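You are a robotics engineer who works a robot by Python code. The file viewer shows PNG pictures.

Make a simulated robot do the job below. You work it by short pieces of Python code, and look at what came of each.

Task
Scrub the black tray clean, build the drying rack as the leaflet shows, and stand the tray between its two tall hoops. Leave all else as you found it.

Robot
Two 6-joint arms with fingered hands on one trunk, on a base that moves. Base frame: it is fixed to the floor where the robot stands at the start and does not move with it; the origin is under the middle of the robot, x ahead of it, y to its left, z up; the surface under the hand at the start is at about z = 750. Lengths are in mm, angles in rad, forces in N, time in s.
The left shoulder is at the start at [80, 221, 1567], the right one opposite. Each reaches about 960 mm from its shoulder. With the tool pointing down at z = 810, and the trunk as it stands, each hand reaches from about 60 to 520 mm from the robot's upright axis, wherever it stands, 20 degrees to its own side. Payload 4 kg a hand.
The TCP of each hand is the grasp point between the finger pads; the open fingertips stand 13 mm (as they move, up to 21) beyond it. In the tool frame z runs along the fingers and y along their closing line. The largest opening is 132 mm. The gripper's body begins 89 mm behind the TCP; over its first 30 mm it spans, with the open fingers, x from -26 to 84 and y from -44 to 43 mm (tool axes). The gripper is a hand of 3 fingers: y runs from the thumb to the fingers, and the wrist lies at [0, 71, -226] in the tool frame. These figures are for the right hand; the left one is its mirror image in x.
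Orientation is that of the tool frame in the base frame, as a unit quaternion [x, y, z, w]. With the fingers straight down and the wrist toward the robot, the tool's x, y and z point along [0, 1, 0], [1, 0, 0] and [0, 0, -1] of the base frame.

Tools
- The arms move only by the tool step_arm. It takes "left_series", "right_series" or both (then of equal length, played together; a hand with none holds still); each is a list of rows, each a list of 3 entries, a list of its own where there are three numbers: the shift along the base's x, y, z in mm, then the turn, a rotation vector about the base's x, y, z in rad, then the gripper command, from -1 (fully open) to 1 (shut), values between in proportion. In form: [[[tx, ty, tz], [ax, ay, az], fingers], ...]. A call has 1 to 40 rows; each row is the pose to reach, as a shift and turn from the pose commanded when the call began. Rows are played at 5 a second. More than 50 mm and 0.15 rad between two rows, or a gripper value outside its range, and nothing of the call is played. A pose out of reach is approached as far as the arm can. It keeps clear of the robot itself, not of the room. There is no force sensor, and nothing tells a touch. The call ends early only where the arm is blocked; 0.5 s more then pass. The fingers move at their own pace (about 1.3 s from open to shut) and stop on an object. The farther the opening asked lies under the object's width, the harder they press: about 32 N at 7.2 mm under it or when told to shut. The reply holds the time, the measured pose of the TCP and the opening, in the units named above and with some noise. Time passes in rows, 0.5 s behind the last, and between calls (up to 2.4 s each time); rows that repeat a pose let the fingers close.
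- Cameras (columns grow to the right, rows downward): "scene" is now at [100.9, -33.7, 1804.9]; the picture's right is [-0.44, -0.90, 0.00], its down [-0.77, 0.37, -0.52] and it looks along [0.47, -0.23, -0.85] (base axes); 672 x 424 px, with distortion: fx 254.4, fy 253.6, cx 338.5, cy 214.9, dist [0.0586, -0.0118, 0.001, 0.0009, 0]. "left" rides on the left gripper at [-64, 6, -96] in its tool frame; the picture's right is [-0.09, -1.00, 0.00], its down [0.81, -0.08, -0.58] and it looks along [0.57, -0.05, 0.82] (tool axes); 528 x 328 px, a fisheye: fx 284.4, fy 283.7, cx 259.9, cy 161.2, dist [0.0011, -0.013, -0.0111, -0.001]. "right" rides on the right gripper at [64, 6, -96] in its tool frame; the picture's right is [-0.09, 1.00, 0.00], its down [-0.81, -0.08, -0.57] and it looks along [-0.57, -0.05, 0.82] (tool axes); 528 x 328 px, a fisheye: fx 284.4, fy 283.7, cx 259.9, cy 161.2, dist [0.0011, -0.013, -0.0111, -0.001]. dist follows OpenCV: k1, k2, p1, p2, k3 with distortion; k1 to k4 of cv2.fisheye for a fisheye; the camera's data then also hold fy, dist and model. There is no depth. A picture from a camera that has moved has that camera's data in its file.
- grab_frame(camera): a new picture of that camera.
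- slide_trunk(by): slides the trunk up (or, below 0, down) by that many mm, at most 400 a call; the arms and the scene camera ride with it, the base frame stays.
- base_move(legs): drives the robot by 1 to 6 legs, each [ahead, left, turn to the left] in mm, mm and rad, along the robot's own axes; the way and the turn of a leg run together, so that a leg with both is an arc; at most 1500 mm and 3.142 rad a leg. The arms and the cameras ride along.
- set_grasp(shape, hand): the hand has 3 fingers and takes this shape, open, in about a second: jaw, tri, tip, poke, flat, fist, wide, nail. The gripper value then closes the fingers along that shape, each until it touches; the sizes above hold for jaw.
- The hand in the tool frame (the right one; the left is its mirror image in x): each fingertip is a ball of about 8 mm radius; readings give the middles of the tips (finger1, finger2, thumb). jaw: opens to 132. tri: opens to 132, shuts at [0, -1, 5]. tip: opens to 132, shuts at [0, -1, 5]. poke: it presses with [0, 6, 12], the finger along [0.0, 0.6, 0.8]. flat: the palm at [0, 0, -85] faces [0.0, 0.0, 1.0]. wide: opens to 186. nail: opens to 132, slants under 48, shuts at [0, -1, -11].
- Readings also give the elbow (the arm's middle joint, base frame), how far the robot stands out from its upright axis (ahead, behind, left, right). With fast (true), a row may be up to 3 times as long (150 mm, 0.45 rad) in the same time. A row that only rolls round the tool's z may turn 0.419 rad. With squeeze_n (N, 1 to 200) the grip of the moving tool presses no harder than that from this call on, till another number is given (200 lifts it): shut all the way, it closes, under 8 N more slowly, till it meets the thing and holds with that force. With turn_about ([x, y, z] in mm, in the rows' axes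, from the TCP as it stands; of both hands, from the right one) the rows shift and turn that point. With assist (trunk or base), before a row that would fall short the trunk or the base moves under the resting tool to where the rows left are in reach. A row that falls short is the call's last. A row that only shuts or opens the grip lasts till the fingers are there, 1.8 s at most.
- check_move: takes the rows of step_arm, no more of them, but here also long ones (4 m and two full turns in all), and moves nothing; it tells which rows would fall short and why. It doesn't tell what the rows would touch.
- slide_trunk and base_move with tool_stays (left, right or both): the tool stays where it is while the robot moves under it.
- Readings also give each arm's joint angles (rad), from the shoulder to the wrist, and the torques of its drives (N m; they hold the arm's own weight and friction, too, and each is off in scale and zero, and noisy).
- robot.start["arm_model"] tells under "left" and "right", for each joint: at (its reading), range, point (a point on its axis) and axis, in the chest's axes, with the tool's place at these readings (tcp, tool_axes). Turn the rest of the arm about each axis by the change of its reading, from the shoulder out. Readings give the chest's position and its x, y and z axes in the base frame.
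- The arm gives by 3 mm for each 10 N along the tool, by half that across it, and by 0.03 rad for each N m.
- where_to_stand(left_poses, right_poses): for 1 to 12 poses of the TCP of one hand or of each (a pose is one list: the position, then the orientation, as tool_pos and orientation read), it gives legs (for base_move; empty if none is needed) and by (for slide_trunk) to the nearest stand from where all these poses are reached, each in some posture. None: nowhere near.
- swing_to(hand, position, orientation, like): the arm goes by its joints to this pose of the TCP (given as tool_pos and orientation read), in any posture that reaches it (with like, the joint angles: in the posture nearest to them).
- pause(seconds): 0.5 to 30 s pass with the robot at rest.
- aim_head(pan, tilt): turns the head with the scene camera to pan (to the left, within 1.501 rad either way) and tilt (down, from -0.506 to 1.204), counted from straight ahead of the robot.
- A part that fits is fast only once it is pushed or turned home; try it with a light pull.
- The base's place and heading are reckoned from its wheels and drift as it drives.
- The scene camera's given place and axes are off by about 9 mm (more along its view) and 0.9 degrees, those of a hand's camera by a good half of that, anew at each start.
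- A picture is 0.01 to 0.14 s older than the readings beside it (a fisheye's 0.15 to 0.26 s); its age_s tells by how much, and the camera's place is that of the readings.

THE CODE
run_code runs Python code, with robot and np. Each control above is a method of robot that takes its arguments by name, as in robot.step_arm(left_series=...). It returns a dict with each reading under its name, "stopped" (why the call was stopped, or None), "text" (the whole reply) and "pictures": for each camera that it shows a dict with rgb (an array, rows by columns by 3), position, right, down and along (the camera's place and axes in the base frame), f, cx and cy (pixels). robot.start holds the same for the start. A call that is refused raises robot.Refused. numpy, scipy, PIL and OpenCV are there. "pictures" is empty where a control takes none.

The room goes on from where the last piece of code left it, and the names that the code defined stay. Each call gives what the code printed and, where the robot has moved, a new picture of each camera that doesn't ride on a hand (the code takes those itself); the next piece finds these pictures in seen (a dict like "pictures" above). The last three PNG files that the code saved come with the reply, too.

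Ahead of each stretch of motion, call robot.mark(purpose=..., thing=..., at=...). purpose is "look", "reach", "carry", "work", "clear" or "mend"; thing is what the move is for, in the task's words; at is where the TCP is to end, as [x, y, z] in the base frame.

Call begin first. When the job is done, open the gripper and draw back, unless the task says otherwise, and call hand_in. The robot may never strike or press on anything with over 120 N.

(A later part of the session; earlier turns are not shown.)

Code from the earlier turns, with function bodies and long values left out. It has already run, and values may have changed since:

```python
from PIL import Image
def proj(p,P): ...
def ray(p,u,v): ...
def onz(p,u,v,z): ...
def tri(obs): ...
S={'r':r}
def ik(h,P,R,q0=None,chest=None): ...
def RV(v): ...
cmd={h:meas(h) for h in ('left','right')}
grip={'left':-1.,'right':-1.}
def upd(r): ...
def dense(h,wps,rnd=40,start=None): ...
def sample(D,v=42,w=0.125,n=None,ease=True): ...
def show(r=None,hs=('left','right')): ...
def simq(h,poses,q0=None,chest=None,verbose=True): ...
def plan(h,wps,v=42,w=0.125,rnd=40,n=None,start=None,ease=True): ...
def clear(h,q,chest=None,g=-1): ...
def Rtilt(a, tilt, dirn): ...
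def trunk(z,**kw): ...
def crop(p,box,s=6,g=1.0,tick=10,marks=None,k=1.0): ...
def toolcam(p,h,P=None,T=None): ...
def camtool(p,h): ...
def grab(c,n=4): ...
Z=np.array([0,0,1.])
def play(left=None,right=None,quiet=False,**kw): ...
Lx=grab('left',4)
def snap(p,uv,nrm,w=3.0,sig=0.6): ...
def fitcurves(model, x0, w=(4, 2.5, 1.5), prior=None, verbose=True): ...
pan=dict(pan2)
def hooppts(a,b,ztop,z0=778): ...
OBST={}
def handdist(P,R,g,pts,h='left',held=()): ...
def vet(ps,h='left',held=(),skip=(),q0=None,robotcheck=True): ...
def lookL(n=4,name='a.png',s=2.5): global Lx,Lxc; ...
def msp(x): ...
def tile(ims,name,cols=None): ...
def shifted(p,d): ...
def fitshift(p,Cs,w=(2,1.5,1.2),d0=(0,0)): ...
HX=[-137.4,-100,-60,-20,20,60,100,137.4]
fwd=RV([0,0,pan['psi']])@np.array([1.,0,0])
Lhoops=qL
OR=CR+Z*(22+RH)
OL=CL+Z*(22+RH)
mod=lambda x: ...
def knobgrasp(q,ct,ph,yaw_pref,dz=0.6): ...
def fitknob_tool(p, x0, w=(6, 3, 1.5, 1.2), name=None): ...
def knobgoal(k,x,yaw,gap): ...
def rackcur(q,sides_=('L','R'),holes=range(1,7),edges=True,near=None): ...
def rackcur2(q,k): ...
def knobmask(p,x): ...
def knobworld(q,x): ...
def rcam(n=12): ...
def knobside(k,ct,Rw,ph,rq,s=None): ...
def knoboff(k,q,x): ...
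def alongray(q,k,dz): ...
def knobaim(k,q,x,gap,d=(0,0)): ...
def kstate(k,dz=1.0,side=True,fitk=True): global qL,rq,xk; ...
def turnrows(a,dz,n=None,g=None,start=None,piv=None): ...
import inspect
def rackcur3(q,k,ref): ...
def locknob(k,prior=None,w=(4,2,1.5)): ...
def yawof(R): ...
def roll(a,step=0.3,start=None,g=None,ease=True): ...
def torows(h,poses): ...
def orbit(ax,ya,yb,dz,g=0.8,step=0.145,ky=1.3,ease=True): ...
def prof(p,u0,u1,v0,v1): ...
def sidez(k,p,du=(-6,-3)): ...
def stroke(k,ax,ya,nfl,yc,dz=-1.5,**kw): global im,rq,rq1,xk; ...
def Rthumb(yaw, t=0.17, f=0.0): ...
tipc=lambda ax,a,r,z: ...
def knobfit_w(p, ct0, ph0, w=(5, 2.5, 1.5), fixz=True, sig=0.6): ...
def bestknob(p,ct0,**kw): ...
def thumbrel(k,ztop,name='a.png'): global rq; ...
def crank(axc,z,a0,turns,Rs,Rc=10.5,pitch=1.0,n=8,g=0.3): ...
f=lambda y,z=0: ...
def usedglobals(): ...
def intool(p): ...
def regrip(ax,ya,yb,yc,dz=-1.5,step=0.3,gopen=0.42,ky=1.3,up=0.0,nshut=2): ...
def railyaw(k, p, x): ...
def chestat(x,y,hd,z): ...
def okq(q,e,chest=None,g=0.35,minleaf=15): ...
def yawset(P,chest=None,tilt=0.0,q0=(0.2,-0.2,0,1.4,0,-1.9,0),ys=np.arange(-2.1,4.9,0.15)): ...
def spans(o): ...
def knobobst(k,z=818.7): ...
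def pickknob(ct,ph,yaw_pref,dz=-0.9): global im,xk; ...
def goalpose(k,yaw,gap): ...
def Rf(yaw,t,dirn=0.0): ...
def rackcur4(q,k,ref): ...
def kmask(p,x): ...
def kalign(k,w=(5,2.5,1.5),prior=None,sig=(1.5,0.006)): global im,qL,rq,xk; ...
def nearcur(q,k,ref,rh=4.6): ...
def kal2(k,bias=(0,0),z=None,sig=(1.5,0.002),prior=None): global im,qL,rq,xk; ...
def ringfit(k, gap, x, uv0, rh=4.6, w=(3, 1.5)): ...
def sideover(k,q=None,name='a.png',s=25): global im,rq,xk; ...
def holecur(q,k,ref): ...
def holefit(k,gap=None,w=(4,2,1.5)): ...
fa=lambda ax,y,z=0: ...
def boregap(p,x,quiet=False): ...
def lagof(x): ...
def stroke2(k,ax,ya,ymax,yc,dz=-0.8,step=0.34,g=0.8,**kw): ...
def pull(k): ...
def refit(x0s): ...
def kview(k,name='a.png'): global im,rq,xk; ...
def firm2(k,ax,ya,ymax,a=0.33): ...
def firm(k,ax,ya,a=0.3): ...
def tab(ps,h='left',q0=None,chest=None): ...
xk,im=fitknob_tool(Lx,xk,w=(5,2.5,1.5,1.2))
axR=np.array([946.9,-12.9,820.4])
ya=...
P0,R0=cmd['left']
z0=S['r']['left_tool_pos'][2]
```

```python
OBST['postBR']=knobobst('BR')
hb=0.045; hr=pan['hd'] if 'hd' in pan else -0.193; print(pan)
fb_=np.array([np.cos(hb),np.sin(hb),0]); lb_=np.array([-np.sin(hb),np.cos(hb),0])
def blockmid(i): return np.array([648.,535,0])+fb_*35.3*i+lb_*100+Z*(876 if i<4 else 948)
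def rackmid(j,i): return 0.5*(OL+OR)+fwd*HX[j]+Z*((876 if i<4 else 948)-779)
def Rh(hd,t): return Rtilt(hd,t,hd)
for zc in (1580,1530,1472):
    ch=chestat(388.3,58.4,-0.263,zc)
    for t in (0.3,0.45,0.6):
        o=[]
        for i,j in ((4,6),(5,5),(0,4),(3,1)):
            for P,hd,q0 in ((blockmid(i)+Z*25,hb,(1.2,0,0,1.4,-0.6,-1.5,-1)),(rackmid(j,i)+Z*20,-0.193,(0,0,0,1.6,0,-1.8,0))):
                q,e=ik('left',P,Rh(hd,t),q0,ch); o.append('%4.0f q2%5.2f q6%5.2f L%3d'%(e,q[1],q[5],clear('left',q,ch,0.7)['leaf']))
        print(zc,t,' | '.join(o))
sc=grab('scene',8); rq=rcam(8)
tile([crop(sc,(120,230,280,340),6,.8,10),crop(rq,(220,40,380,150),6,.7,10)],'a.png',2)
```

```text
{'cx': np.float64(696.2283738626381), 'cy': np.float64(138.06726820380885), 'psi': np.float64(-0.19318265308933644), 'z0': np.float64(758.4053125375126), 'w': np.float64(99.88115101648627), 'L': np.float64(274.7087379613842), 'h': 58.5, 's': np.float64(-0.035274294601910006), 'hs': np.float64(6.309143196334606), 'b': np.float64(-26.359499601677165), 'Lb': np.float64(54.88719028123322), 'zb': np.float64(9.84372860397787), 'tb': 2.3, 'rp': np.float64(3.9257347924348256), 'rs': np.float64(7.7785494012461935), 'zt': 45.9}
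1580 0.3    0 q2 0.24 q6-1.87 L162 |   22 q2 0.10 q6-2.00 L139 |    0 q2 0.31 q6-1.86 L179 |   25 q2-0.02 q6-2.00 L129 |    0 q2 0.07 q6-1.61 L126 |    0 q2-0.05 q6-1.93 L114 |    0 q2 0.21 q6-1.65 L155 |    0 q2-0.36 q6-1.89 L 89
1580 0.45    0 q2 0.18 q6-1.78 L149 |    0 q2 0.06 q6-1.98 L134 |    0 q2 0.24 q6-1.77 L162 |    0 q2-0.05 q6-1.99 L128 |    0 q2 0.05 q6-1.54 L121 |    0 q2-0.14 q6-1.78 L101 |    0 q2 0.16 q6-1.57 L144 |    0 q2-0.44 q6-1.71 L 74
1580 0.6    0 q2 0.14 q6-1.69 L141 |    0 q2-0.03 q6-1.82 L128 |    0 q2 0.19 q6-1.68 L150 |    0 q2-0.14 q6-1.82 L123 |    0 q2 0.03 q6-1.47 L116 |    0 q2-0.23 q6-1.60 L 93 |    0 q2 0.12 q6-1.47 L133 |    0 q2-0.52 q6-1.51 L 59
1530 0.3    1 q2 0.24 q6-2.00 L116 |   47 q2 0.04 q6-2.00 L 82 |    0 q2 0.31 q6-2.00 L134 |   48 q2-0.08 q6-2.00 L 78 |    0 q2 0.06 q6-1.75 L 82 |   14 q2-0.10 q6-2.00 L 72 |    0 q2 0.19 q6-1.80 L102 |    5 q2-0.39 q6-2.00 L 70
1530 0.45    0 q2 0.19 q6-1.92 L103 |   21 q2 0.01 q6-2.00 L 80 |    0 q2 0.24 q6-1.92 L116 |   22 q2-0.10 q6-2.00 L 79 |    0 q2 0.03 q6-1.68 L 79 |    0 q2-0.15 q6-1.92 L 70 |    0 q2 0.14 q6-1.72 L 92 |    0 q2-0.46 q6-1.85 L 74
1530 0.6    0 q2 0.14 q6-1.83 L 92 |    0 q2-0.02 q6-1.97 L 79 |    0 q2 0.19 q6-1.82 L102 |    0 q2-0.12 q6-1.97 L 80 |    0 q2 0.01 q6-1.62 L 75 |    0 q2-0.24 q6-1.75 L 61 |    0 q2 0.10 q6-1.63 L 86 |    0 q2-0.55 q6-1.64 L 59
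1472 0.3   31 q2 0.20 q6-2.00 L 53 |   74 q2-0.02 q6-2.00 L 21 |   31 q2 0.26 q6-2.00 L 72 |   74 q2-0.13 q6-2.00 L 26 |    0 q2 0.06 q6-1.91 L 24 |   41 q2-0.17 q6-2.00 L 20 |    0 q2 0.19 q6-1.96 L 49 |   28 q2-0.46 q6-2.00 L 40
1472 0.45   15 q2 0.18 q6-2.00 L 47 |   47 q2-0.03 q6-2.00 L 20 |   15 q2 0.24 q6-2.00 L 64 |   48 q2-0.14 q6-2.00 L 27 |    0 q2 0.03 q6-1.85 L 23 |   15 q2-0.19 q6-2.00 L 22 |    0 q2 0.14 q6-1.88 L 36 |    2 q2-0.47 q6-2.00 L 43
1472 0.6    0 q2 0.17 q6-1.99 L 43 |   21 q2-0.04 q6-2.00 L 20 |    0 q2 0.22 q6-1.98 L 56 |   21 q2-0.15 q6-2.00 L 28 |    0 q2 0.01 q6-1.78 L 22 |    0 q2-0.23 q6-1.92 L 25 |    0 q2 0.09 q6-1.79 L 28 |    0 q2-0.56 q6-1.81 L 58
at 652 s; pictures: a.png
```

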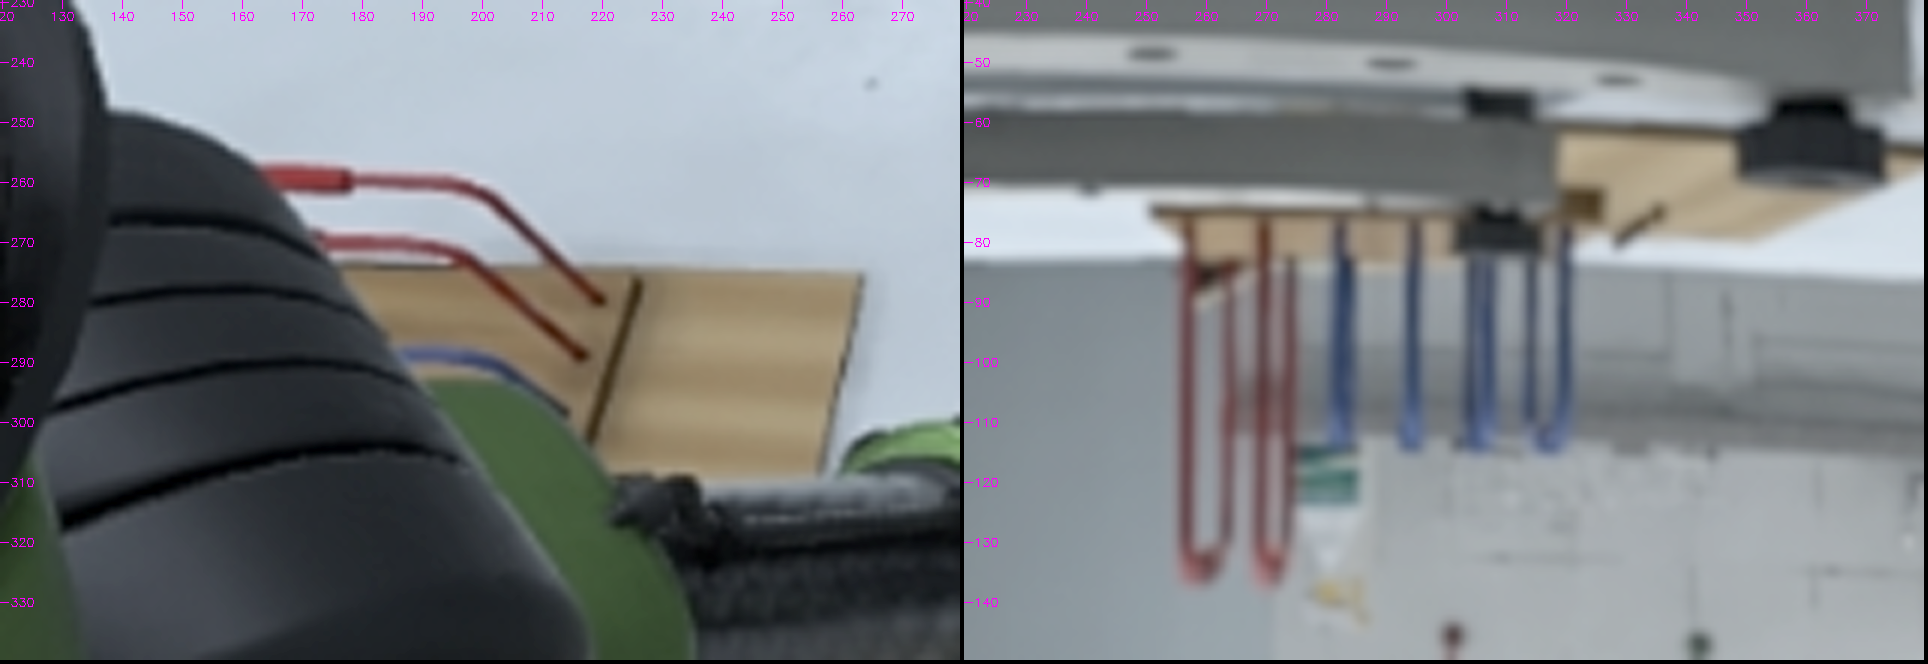

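```python
P0,R0=cmd['left']; dzT=112.
ch=chestat(388.3,58.4,-0.263,S['r']['chest position'][2]+dzT); TL=0.75; Rb_=Rh(hb,TL); Pp=blockmid(4)-Rb_[:,2]*48+Z*6
st=(P0+Z*(dzT-2),R0,0.35); q0,_=ik('left',*st[:2],None,ch)
ps=plan('left',[((930,130,975),Rf(0.1,0.25),0.45),((850,380,1010),Rf(1.0,0.55),0.5),((775,560,1015),Rb_,0.5),(Pp,Rb_,0.5)],start=st,w=0.135)
tab(ps,'left',q0,ch); print([int(min(handdist(*p,OBST['hoop%d'%i]) for i in range(6))) for p in ps]); print(S['r']['trunk travel left (down, up)'])
```

```text
1 [947  -4 937] -1.05 [-0.41  0.24  1.25 -0.68 -1.26 -1.8 ] 157
2 [945  11 941] -0.92 [-0.4   0.21  1.3  -0.7  -1.32 -1.7 ] 153
3 [943  26 945] -0.79 [-0.38  0.18  1.34 -0.72 -1.39 -1.61] 150
4 [941  41 950] -0.67 [-0.37  0.16  1.38 -0.73 -1.45 -1.52] 147
5 [939  56 954] -0.54 [-0.35  0.14  1.42 -0.73 -1.52 -1.43] 145
6 [938  71 958] -0.41 [-0.33  0.12  1.45 -0.73 -1.58 -1.34] 143
7 [936  86 962] -0.28 [-0.3   0.11  1.48 -0.73 -1.64 -1.26] 141
8 [934 101 967] -0.15 [-0.28  0.09  1.51 -0.72 -1.7  -1.17] 139
9 [931 118 971] -0.03 [-0.25  0.07  1.55 -0.71 -1.75 -1.09] 137
10 [926 139 975] 0.1 [-0.21  0.04  1.6  -0.69 -1.79 -1.01] 135
11 [918 167 980] 0.22 [-0.14 -0.01  1.68 -0.66 -1.81 -0.95] 131
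12 [907 201 985] 0.33 [-0.06 -0.08  1.77 -0.62 -1.81 -0.9 ] 127
13 [896 236 990] 0.44 [ 0.05 -0.14  1.84 -0.58 -1.79 -0.87] 125
14 [885 271 995] 0.55 [ 0.16 -0.2   1.91 -0.53 -1.76 -0.85] 123
15 [ 874  305 1000] 0.67 [ 0.29 -0.24  1.96 -0.48 -1.73 -0.84] 123
16 [ 863  340 1004] 0.79 [ 0.43 -0.27  2.   -0.43 -1.7  -0.84] 123
17 [ 851  375 1008] 0.9 [ 0.58 -0.28  2.02 -0.36 -1.68 -0.86] 124
18 [ 837  411 1011] 1.03 [ 0.75 -0.28  2.03 -0.29 -1.65 -0.9 ] 125
19 [ 822  448 1012] 1.16 [ 0.93 -0.27  2.01 -0.2  -1.64 -0.96] 124
20 [ 806  485 1013] 1.29 [ 1.09 -0.23  1.98 -0.11 -1.66 -1.01] 123
21 [ 791  521 1014] 1.45 [ 1.24 -0.18  1.93 -0.03 -1.68 -1.05] 123
22 [ 776  559 1012] 1.57 [ 1.36 -0.11  1.85  0.03 -1.7  -1.08] 126
23 [ 764  597 1003] 1.62 [ 1.44 -0.04  1.75  0.05 -1.69 -1.13] 127
24 [756 627 993] 1.62 [ 1.49  0.03  1.64  0.05 -1.65 -1.18] 133
25 [752 640 989] 1.62 [ 1.51  0.06  1.6   0.05 -1.64 -1.2 ] 135
[477, 463, 450, 439, 431, 423, 417, 400, 381, 359, 331, 296, 263, 231, 201, 171, 143, 112, 82, 57, 38, 39, 39, 40, 41]
[-723.0, 117.0]
at 652 s; pictures: none, as the robot has not moved
```

```python
import inspect
print(cmd,grip)
print({k:(np.shape(v)) for k,v in OBST.items()})
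```

```text
{'left': (array([948.18, -12.68, 824.4 ]), array([[ 0.44, -0.9 ,  0.  ],
       [-0.9 , -0.44,  0.  ],
       [ 0.  ,  0.  , -1.  ]])), 'right': (array([ 777.64, -136.37,  879.46]), array([[ 0.07, -1.  ,  0.06],
       [-0.41,  0.03,  0.91],
       [-0.91, -0.09, -0.41]]))} {'left': 0.95, 'right': np.float64(-1.0)}
{'hoop0': (66, 3), 'hoop1': (66, 3), 'hoop2': (66, 3), 'hoop3': (66, 3), 'hoop4': (66, 3), 'hoop5': (66, 3), 'postFL': (20, 3), 'postFR': (20, 3), 'postBL': (20, 3), 'postBR': (20, 3), 'railL': (160, 3), 'railR': (160, 3)}
at 652 s; pictures: none, as the robot has not moved
```

```python
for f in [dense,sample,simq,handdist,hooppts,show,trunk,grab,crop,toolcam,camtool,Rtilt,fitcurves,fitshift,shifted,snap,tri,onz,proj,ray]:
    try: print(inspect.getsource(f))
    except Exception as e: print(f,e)
sc=grab('scene',2)
Image.fromarray(crop(sc,(0,0,672,424),2.5,.9,50)).save('a.png')
print(S['r']['text'])
```

```text
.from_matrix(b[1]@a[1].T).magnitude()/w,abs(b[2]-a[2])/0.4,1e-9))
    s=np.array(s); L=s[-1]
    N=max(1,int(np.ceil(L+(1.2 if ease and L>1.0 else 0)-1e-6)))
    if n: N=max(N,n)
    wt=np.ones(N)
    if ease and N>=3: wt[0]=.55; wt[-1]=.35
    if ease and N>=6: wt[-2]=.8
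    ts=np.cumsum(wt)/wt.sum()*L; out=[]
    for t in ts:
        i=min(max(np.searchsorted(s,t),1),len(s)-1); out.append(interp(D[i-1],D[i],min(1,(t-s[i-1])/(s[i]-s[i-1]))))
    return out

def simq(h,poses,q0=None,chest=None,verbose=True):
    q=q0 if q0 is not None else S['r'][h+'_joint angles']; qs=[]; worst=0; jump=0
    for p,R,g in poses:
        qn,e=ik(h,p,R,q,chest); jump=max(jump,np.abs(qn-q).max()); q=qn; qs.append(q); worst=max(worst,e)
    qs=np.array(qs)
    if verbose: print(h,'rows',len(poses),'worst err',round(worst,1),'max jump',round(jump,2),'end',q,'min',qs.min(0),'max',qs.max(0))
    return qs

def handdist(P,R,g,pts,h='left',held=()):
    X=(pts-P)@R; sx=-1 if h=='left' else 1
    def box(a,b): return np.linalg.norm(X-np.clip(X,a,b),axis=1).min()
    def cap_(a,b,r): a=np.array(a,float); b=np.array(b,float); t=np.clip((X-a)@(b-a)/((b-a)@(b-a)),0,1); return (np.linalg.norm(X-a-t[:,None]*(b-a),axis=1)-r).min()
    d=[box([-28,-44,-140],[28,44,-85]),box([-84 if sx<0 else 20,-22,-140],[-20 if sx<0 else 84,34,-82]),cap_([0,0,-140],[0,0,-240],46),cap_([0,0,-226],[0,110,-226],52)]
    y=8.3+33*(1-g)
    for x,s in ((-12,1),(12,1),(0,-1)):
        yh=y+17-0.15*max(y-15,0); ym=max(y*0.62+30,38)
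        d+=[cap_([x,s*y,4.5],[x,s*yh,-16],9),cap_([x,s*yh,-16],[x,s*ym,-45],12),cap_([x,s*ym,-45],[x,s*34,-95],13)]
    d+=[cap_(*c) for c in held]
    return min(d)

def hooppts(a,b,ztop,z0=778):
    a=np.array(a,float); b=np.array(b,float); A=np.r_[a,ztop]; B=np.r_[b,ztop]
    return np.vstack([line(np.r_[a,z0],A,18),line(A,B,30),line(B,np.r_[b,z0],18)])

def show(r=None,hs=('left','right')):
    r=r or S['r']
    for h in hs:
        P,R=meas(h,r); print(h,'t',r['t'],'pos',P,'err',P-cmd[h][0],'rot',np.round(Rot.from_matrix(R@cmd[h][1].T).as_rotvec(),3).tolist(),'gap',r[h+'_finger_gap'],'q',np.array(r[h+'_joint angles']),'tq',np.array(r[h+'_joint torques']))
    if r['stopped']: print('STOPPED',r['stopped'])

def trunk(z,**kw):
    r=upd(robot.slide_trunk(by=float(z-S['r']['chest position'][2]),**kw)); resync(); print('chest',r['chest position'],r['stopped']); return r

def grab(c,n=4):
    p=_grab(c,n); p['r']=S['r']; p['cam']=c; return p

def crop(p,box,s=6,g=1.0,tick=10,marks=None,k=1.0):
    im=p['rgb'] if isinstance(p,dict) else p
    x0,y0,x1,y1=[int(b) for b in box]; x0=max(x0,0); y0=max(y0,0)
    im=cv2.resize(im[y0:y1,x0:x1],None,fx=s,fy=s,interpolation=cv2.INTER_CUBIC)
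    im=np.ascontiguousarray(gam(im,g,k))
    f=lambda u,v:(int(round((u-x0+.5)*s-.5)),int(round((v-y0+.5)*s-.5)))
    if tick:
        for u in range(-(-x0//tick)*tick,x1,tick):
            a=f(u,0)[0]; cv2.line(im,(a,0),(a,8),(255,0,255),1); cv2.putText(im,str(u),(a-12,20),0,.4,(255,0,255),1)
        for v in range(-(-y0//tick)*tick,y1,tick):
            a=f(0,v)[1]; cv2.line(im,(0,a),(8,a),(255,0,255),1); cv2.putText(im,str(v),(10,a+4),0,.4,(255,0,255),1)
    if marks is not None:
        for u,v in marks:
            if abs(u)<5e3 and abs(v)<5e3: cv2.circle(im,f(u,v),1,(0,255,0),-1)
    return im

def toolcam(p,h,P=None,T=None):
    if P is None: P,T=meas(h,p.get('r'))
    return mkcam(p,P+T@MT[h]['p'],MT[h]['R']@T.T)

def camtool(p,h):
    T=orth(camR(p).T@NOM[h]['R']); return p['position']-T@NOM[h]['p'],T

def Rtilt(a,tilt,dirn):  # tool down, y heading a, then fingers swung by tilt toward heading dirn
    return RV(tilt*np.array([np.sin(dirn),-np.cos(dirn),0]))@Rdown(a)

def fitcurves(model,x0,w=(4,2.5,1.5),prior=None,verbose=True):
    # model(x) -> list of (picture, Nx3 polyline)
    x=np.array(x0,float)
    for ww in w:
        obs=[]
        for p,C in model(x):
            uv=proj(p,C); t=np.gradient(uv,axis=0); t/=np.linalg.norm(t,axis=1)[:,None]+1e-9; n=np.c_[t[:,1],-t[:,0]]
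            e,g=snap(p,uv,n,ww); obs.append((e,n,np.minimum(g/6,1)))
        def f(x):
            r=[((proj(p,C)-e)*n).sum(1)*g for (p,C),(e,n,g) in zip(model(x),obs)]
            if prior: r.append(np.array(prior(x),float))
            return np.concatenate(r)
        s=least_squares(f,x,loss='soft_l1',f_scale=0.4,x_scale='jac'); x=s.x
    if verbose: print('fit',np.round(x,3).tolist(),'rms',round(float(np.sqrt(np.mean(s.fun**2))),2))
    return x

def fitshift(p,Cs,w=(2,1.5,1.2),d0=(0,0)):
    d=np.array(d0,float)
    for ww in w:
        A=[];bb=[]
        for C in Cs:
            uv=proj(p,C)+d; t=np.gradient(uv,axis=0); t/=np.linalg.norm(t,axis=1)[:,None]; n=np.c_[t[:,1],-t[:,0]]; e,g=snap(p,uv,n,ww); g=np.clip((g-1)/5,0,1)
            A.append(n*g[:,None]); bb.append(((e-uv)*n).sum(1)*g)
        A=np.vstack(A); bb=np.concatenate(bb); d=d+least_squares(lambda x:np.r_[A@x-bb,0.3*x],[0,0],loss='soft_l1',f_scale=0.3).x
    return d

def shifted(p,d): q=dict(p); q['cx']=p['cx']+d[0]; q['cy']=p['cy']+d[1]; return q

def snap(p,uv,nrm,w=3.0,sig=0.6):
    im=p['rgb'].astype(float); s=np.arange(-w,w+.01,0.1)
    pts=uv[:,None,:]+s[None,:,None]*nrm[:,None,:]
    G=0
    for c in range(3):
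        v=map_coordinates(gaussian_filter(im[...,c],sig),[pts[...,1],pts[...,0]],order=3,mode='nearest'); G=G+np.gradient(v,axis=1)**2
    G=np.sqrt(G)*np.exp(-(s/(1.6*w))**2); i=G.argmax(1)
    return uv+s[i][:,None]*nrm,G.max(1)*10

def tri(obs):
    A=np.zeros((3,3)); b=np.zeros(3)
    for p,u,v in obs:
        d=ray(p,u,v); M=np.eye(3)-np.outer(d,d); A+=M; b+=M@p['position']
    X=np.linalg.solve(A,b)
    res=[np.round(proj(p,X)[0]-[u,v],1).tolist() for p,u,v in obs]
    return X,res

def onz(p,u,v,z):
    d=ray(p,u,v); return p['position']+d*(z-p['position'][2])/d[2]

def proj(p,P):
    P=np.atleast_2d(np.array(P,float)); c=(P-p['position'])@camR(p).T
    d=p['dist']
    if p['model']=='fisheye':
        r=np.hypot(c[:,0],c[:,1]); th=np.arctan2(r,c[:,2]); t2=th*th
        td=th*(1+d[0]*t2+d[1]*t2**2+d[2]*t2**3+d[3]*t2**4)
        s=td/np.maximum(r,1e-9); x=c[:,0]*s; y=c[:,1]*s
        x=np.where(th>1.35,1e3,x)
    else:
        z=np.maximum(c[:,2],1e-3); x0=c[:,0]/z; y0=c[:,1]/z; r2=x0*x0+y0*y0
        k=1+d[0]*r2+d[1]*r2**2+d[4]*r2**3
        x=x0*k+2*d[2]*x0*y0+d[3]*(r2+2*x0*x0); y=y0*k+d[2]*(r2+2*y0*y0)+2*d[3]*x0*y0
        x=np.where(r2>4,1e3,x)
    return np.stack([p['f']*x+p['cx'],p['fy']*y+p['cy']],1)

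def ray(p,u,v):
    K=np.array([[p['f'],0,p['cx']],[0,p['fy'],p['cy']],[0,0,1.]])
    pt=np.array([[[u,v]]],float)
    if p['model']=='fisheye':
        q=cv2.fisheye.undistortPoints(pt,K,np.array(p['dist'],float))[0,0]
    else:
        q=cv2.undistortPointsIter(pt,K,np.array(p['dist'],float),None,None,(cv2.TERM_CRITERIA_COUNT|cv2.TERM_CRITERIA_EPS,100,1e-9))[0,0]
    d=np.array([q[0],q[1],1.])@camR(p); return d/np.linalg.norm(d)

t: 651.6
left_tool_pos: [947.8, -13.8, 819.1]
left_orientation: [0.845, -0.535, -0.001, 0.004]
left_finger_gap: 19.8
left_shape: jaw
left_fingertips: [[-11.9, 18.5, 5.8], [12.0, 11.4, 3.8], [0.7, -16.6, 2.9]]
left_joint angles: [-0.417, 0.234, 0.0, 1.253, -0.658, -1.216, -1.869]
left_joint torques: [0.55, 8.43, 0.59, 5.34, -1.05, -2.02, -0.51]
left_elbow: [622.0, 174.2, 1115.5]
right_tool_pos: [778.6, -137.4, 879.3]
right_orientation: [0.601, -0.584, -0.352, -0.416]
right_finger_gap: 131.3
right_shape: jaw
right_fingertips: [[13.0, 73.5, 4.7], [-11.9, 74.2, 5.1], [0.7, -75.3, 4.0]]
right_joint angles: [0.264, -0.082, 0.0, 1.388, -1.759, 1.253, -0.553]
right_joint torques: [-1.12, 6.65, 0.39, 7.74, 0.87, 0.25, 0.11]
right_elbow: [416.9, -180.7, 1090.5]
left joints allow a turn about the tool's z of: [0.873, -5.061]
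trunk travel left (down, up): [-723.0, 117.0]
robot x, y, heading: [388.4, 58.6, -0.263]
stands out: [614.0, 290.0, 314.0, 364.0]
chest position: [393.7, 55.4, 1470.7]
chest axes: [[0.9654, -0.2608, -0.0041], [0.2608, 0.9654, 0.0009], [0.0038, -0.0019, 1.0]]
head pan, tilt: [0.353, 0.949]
at 652 s; pictures: a.png
```

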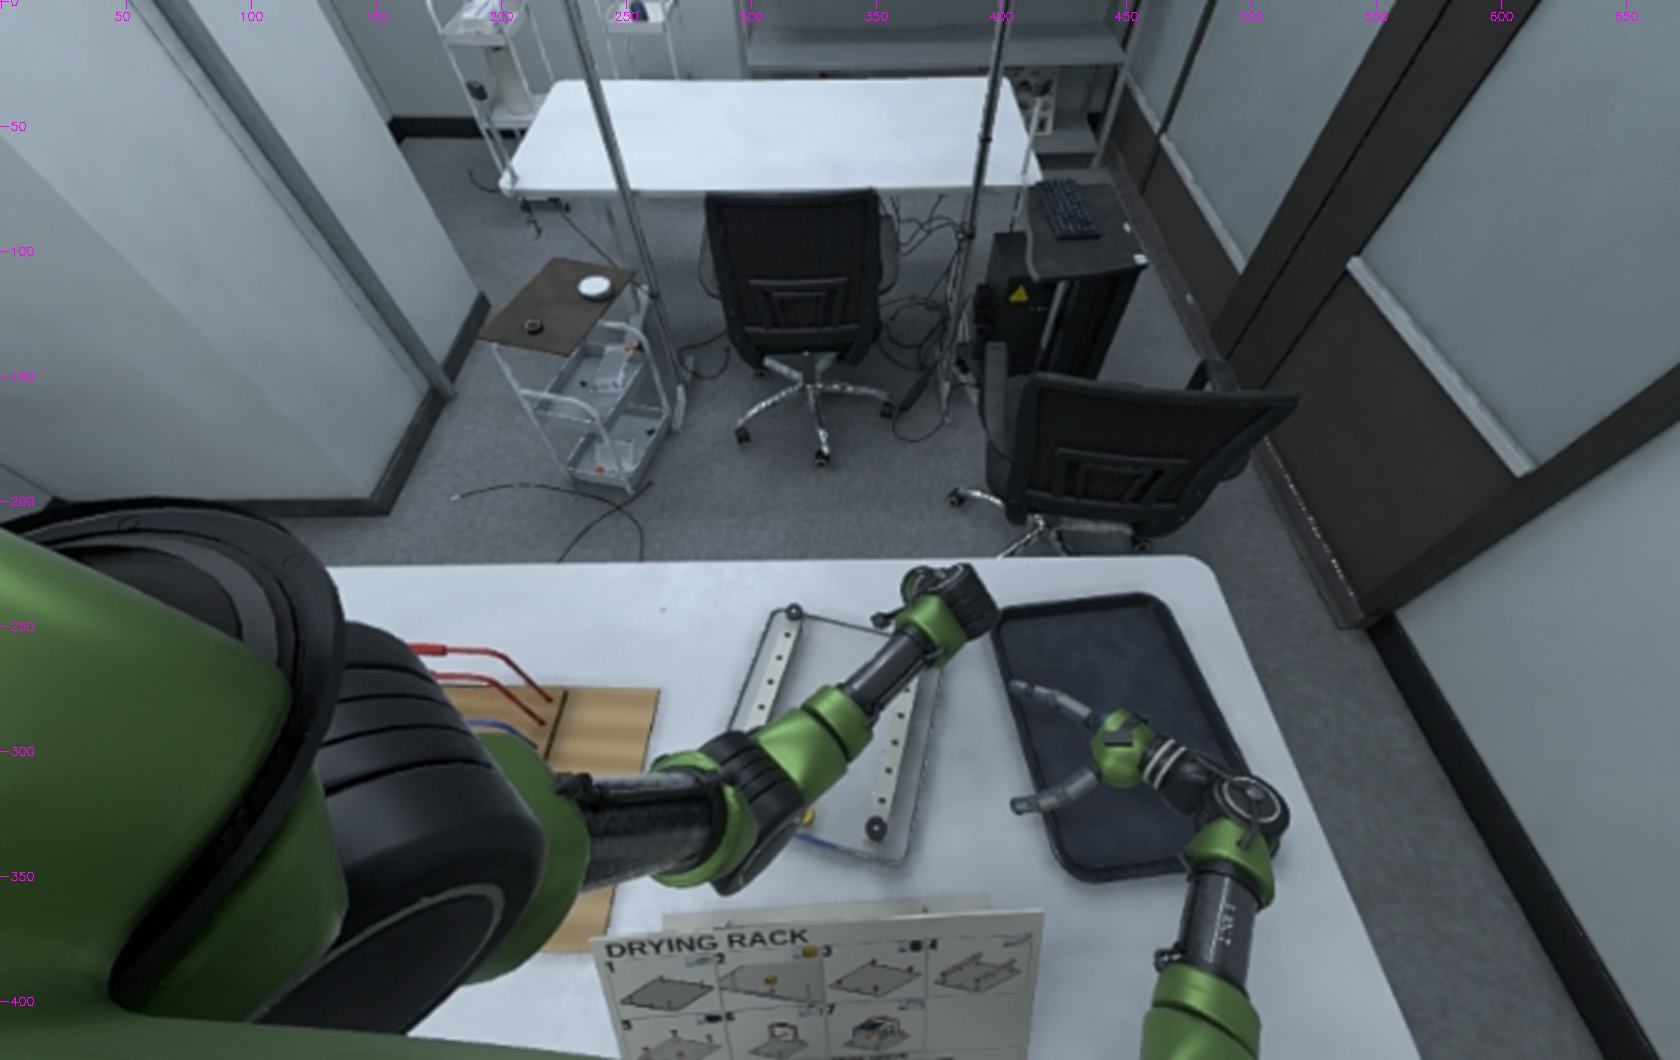

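```python
print(P0,R0,cmd['left'])
robot.mark(purpose='clear',thing='knob on the far right post',at=[948,-13,932])
Pc,Rc_=cmd['left']
play(left=[(Pc-Z*4,Rc_,0.35)],squeeze_n=24)
keep=(cmd['right'][0].copy(),cmd['right'][1].copy())
z0=S['r']['chest position'][2]
r=upd(robot.slide_trunk(by=112,tool_stays='right'))
print(r['text'])
dz=r['chest position'][2]-z0
cmd['left']=(cmd['left'][0]+Z*dz,cmd['left'][1]); show()
```

```text
[948.18 -12.68 824.4 ] [[ 0.44 -0.9   0.  ]
 [-0.9  -0.44  0.  ]
 [ 0.    0.   -1.  ]] (array([948.18, -12.68, 824.4 ]), array([[ 0.44, -0.9 ,  0.  ],
       [-0.9 , -0.44,  0.  ],
       [ 0.  ,  0.  , -1.  ]]))
left t 653.2 pos [946.2 -11.8 818.2] err [-1.98  0.88 -2.2 ] rot [-0.006, 0.001, 0.001] gap 42.8 q [-0.42  0.24  0.    1.24 -0.67 -1.22 -1.85] tq [-0.58 10.49  0.57  5.12 -0.64  0.17 -0.03]
t: 655.5
left_tool_pos: [946.6, -12.7, 930.0]
left_orientation: [0.848, -0.531, 0.001, 0.003]
left_finger_gap: 42.6
left_shape: jaw
left_fingertips: [[-12.0, 30.0, 5.0], [12.3, 29.7, 5.1], [0.4, -30.2, 4.1]]
left_joint angles: [-0.419, 0.236, 0.0, 1.248, -0.663, -1.222, -1.855]
left_joint torques: [-0.18, 9.82, 0.57, 5.51, -0.47, 0.07, -0.09]
left_elbow: [619.1, 172.8, 1227.2]
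right_tool_pos: [776.2, -137.7, 879.7]
right_orientation: [0.602, -0.584, -0.351, -0.417]
right_finger_gap: 131.3
right_shape: jaw
right_fingertips: [[13.0, 73.5, 4.7], [-11.9, 74.2, 5.1], [0.7, -75.3, 4.0]]
right_joint angles: [0.262, 0.14, 0.0, 0.737, -1.604, 1.204, -1.007]
right_joint torques: [-1.55, 9.18, 0.45, 5.86, 0.58, 0.55, 0.16]
right_elbow: [485.0, -217.8, 1215.6]
trunk travel left (down, up): [-835.0, 5.0]
robot x, y, heading: [388.3, 58.5, -0.263]
stands out: [618.0, 290.0, 315.0, 365.0]
chest position: [391.2, 57.2, 1581.2]
chest axes: [[0.9653, -0.261, -0.0021], [0.261, 0.9653, 0.0005], [0.0019, -0.0011, 1.0]]
head pan, tilt: [0.353, 0.949]
left t 655.5 pos [946.6 -12.7 930. ] err [-1.58 -0.02 -0.9 ] rot [-0.006, 0.001, 0.001] gap 42.6 q [-0.42  0.24  0.    1.25 -0.66 -1.22 -1.85] tq [-0.18  9.82  0.57  5.51 -0.47  0.07 -0.09]
right t 655.5 pos [ 776.2 -137.7  879.7] err [-1.44 -1.33  0.24] rot [0.002, -0.001, 0.001] gap 131.3 q [ 0.26  0.14  0.    0.74 -1.6   1.2  -1.01] tq [-1.55  9.18  0.45  5.86  0.58  0.55  0.16]
at 656 s; pictures: scene
```

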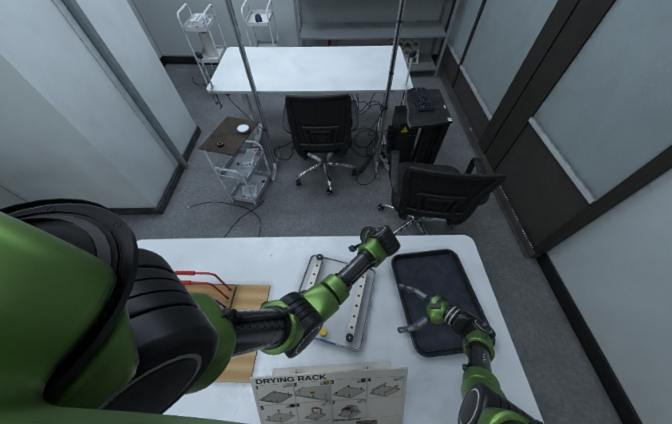

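```python
Rb_=Rh(hb,0.75); Pp=blockmid(4)-Rb_[:,2]*48+Z*6
print(Pp,Rb_)
ps=plan('left',[((930,130,975),Rf(0.1,0.25),0.45),((850,380,1010),Rf(1.0,0.55),0.5),((775,560,1015),Rb_,0.5),(Pp,Rb_,0.5)],w=0.135)
print(len(ps)); ok=vet(ps); print(ok); tab(ps)
```

```text
[751.87 639.78 989.12] [[-0.04  0.73  0.68]
 [ 1.    0.03  0.03]
 [ 0.    0.68 -0.73]]
25
left rows 25 worst err 0.0 max jump 0.18 end [ 1.52  0.06  0.    1.6   0.05 -1.64 -1.2 ] min [-0.41 -0.29  0.    1.25 -0.73 -1.82 -1.8 ] max [ 1.52  0.23  0.    2.04  0.05 -1.26 -0.84]
  leaf 122 arms 118 {'hoop4': (34, 20)} every row is in reach
True
1 [947  -4 933] -1.05 [-0.41  0.23  1.25 -0.68 -1.26 -1.8 ] 155
2 [945  11 938] -0.92 [-0.4   0.21  1.3  -0.7  -1.32 -1.7 ] 151
3 [943  26 943] -0.79 [-0.38  0.18  1.35 -0.72 -1.39 -1.61] 148
4 [941  41 947] -0.67 [-0.37  0.16  1.39 -0.73 -1.46 -1.52] 145
5 [939  56 952] -0.54 [-0.35  0.14  1.42 -0.73 -1.52 -1.43] 143
6 [938  71 957] -0.41 [-0.33  0.12  1.46 -0.73 -1.58 -1.34] 141
7 [936  86 961] -0.28 [-0.3   0.1   1.49 -0.73 -1.64 -1.26] 139
8 [934 101 966] -0.15 [-0.28  0.09  1.52 -0.72 -1.7  -1.17] 138
9 [931 118 971] -0.03 [-0.25  0.07  1.56 -0.71 -1.76 -1.09] 135
10 [926 139 975] 0.1 [-0.21  0.03  1.61 -0.69 -1.8  -1.01] 133
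11 [918 167 980] 0.22 [-0.14 -0.02  1.69 -0.66 -1.82 -0.95] 130
12 [907 201 985] 0.33 [-0.05 -0.09  1.78 -0.62 -1.81 -0.91] 125
13 [896 236 990] 0.44 [ 0.05 -0.15  1.85 -0.58 -1.79 -0.87] 124
14 [885 271 995] 0.55 [ 0.16 -0.2   1.92 -0.53 -1.76 -0.85] 122
15 [ 874  305 1000] 0.67 [ 0.29 -0.24  1.97 -0.48 -1.73 -0.84] 122
16 [ 863  340 1004] 0.79 [ 0.43 -0.27  2.   -0.43 -1.71 -0.84] 122
17 [ 851  375 1008] 0.9 [ 0.58 -0.28  2.03 -0.36 -1.68 -0.86] 123
18 [ 837  411 1011] 1.03 [ 0.75 -0.29  2.04 -0.28 -1.65 -0.91] 124
19 [ 822  448 1012] 1.16 [ 0.93 -0.27  2.02 -0.19 -1.65 -0.97] 123
20 [ 806  485 1013] 1.29 [ 1.1  -0.23  1.99 -0.11 -1.66 -1.02] 122
21 [ 791  521 1014] 1.45 [ 1.25 -0.18  1.94 -0.03 -1.69 -1.05] 122
22 [ 776  559 1012] 1.57 [ 1.37 -0.11  1.86  0.03 -1.71 -1.08] 125
23 [ 764  597 1003] 1.62 [ 1.45 -0.04  1.75  0.05 -1.69 -1.13] 126
24 [756 627 993] 1.62 [ 1.5   0.03  1.65  0.05 -1.66 -1.18] 131
25 [752 640 989] 1.62 [ 1.52  0.06  1.6   0.05 -1.64 -1.2 ] 133
at 656 s; pictures: scene
```

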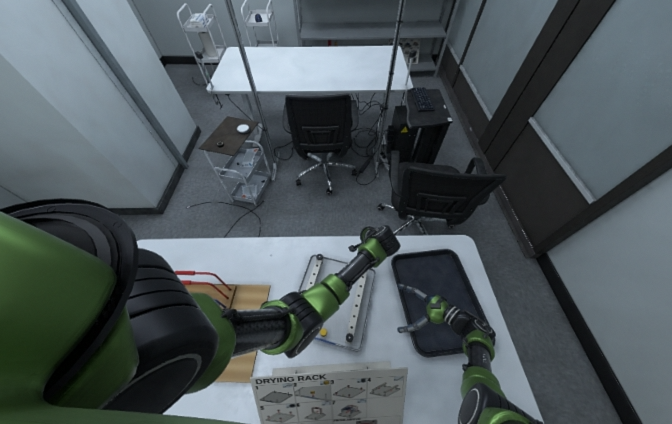

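```python
robot.mark(purpose='reach',thing='first red hoop',at=[752,640,989])
if ok: play(left=ps,squeeze_n=12)
lookL(6,'a.png',3)
```

```text
left t 661.6 pos [750.8 641.7 989.7] err [-1.07  1.92  0.58] rot [0.004, 0.0, -0.001] gap 32.9 q [ 1.52  0.06  0.    1.61  0.05 -1.64 -1.21] tq [ 0.36  7.58  0.56  5.55  0.16  0.03 -0.07]
cam-cmd [ 1.54  2.66 -0.15] [[-12.0, 24.6, 4.9], [11.7, 24.0, 4.7], [0.5, -26.8, 4.2]] 32.9
at 662 s; pictures: scene, a.png
```

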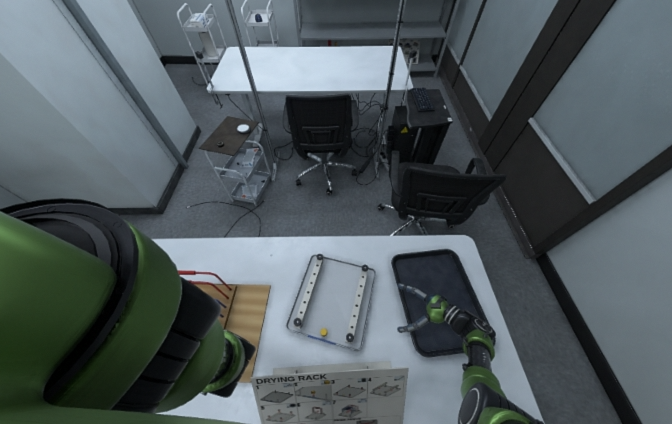

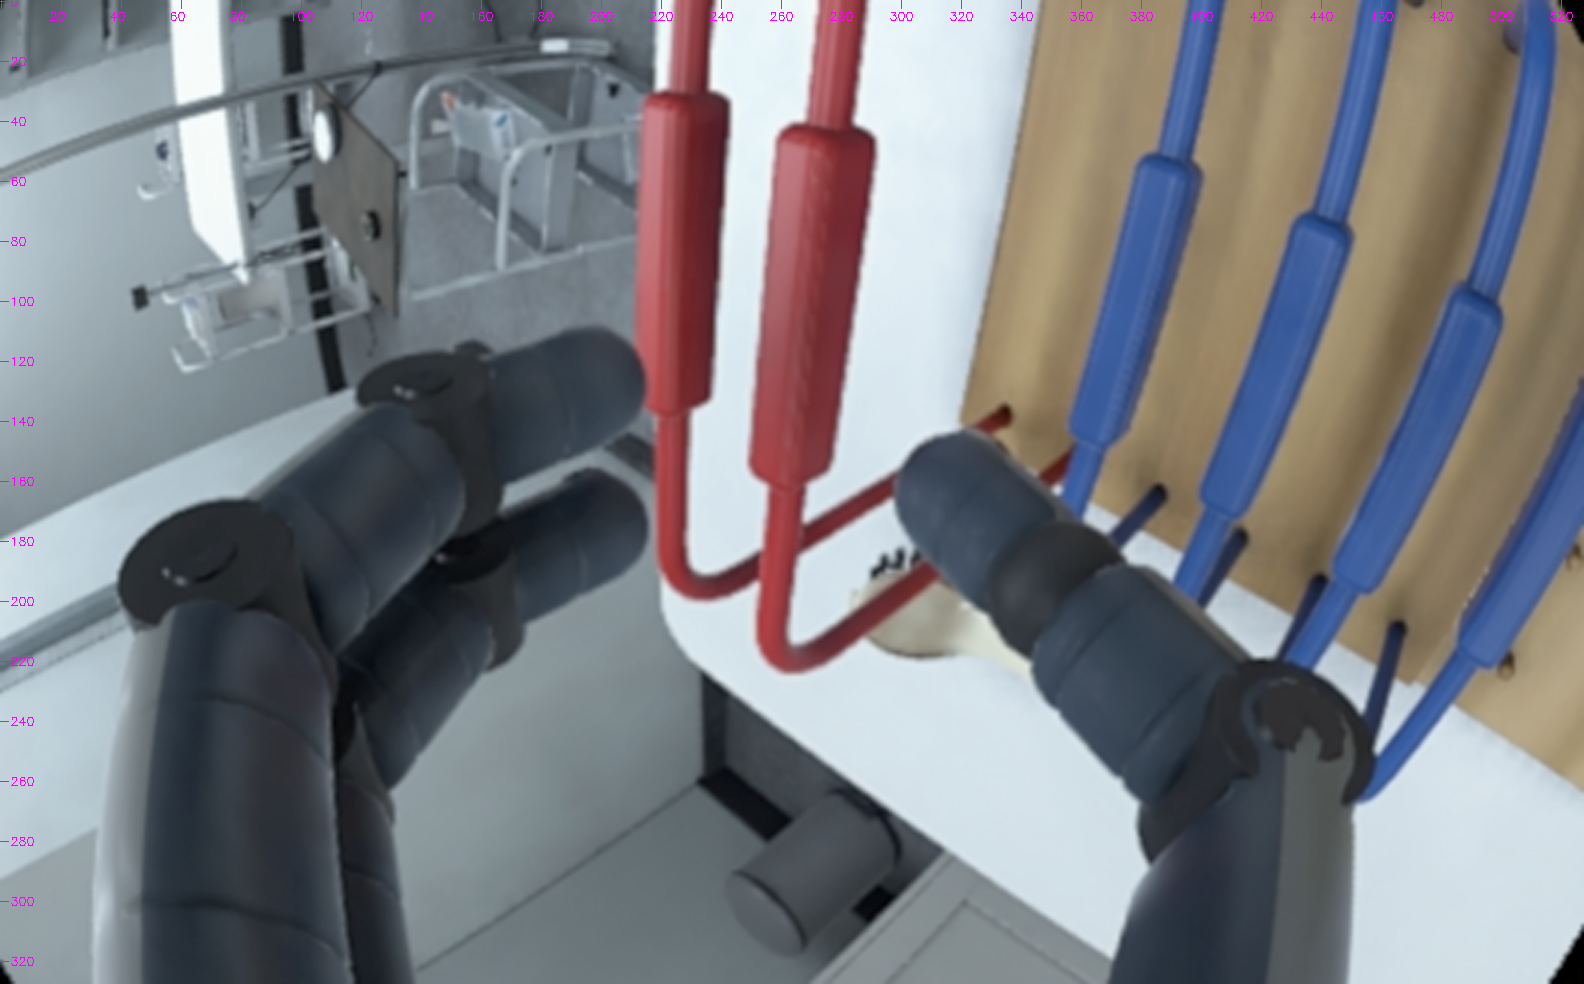

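```python
H4a=Lx; H4ac=Lxc
def hoopline(half=100,h=170,rc=20,n=(14,8,16)):
    # local frame: x fwd, y left, z up; origin at the bar's middle
    a=np.linspace(0,np.pi/2,n[1])
    segs={}
    for s,k in ((1,'L'),(-1,'R')):
        segs['leg'+k]=np.c_[np.zeros(n[0]),np.full(n[0],s*half),np.linspace(-h,-rc,n[0])]
        segs['arc'+k]=np.c_[np.zeros(n[1]),s*(half-rc+rc*np.cos(a)),-rc+rc*np.sin(a)]
        segs['bar'+k]=np.c_[np.zeros(n[2]),np.linspace(s*(half-rc),s*33,n[2]),np.zeros(n[2])]
    return segs
def tube(p,C,r):
    t=np.gradient(C,axis=0); t/=np.linalg.norm(t,axis=1)[:,None]; v=C-p['position']; n=np.cross(t,v); n/=np.linalg.norm(n,axis=1)[:,None]
    return [C+r*n,C-r*n]
def sleevesil(p,M,R,a,b,L,rr=2.5,n=10):
    # rounded box section a (x) by b (z); two silhouette lines along y
    c=(p['position']-M)@R; th=np.linspace(0,2*np.pi,181); 
    pts=np.c_[np.sign(np.cos(th))*(a/2-rr)+rr*np.cos(th),np.sign(np.sin(th))*(b/2-rr)+rr*np.sin(th)]
    d=pts-c[[0,2]]; u=-c[[0,2]]; ang=np.arctan2(u[0]*d[:,1]-u[1]*d[:,0],d@u); out=[]
    for i in (ang.argmax(),ang.argmin()):
        out.append(M+np.c_[np.full(n,pts[i,0]),np.linspace(-L/2+4,L/2-4,n),np.full(n,pts[i,1])]@R.T)
    return out
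def Rz(a): return RV([0,0,a])
p=H4ac; mk=[]
for i in range(6):
    M=blockmid(i); R=Rz(hb)
    for k,C in hoopline(100,M[2]-779,20).items():
        for T in tube(p,M+C@R.T,4): mk+=list(proj(p,T))
    for T in sleevesil(p,M,R,14,14,58): mk+=list(proj(p,T))
Image.fromarray(crop(p,(190,0,528,280),5.5,.85,20,mk)).save('a.png')
```

```text
at 662 s; pictures: a.png
```

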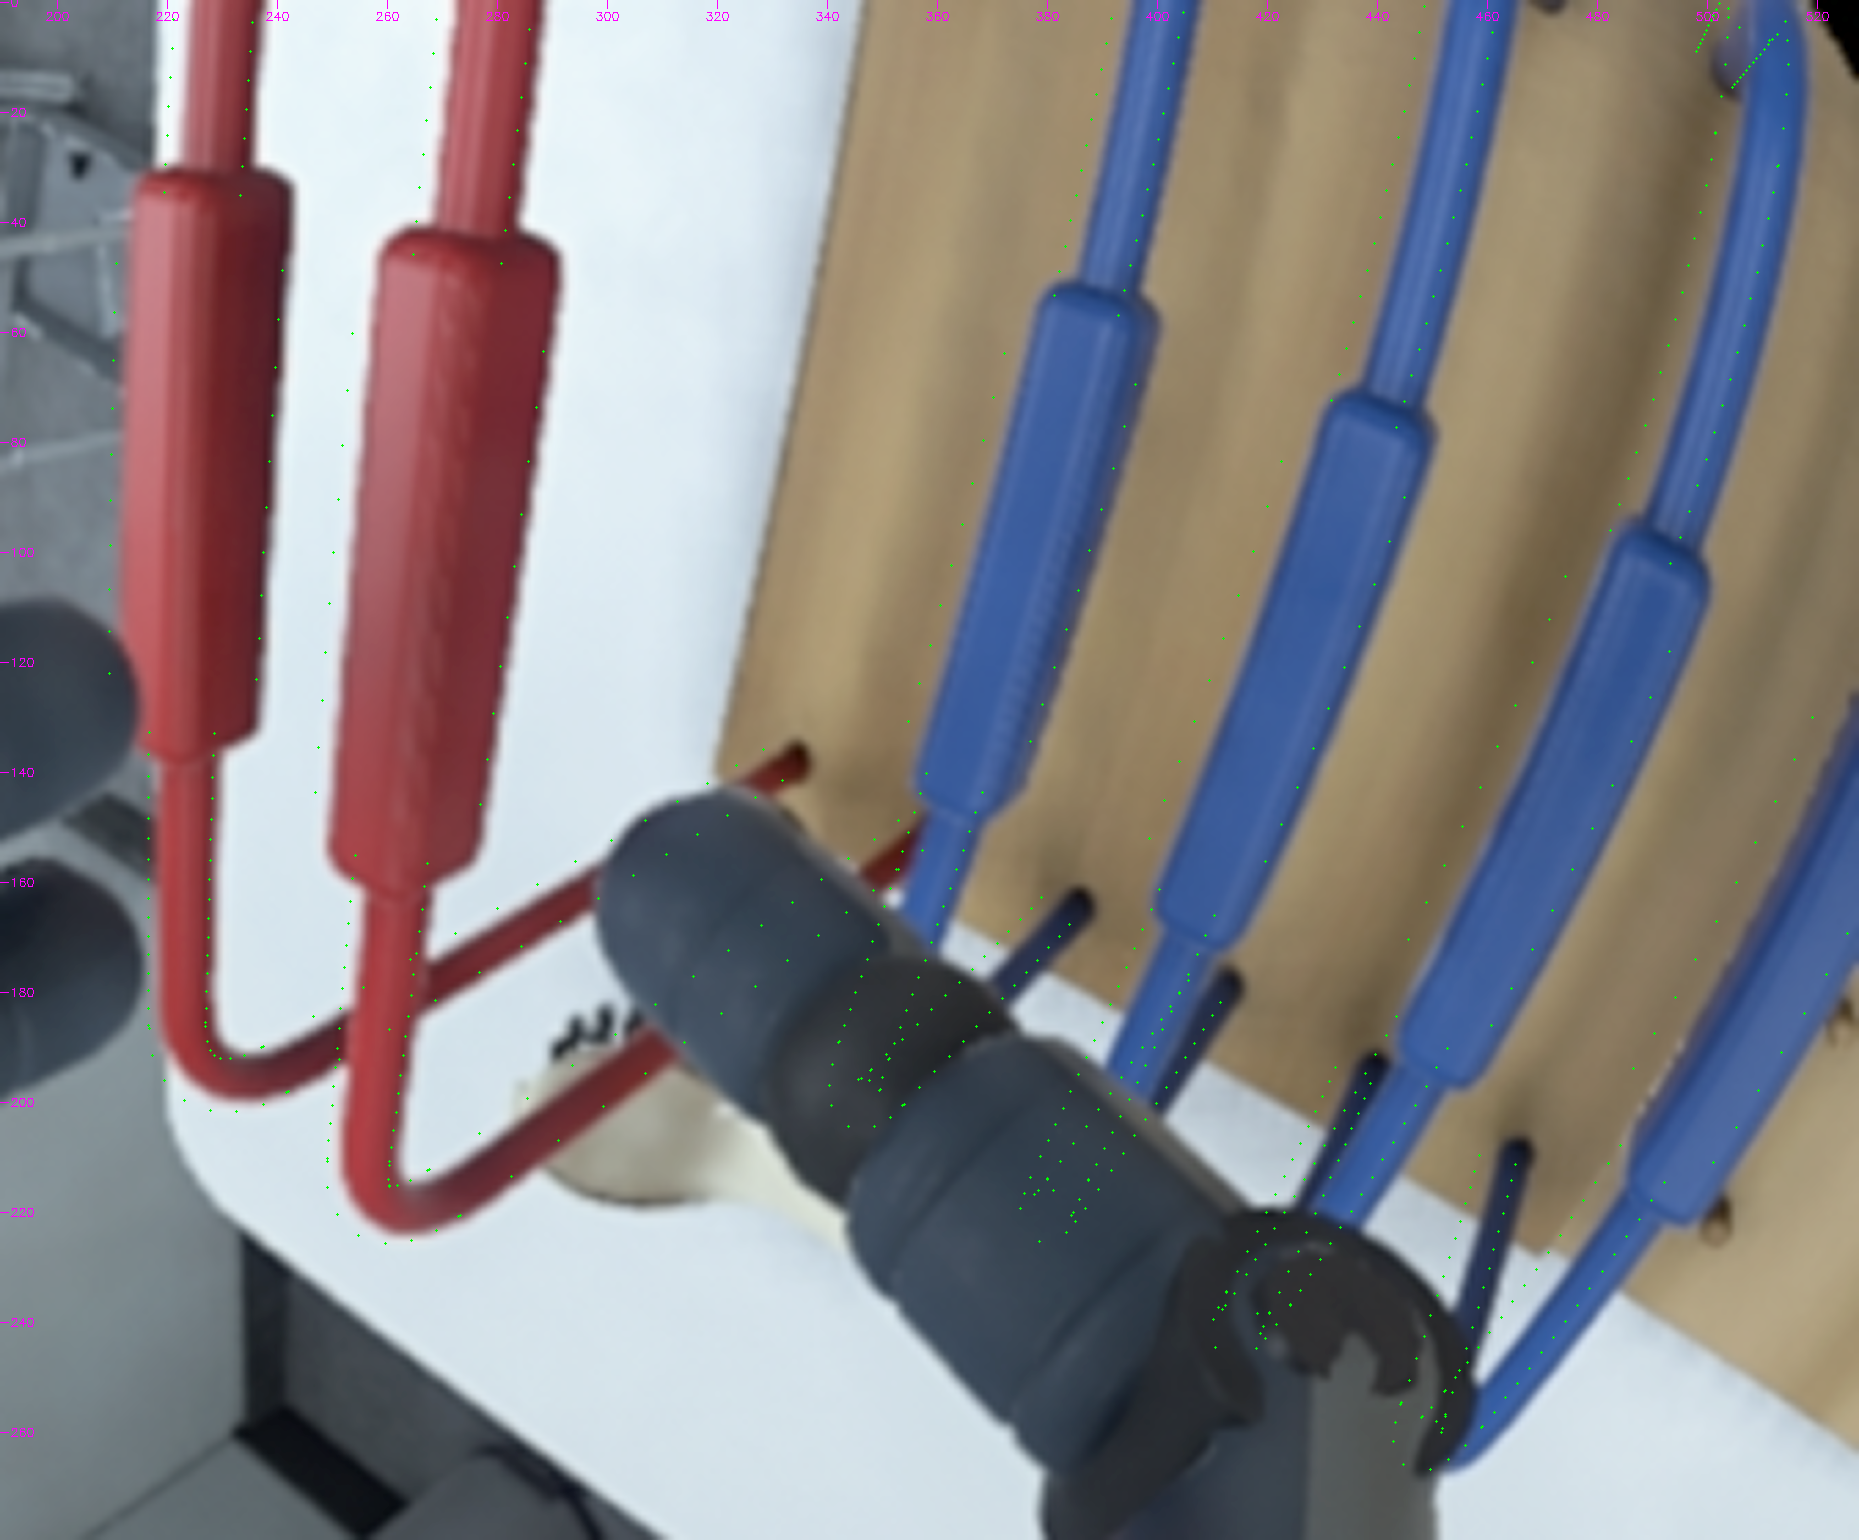

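```python
def colimg(p,col):
    im=p['rgb'].astype(float); s=im.sum(2)+30
    return ((im[...,0]-0.5*(im[...,1]+im[...,2])) if col=='r' else (im[...,2]-0.5*(im[...,0]+im[...,1])))/s
Image.fromarray(np.hstack([np.clip(colimg(H4a,c)*800+60,0,255).astype(np.uint8) for c in 'rb'])).resize((1900,590)).save('a.png')
```

```text
at 662 s; pictures: a.png
```

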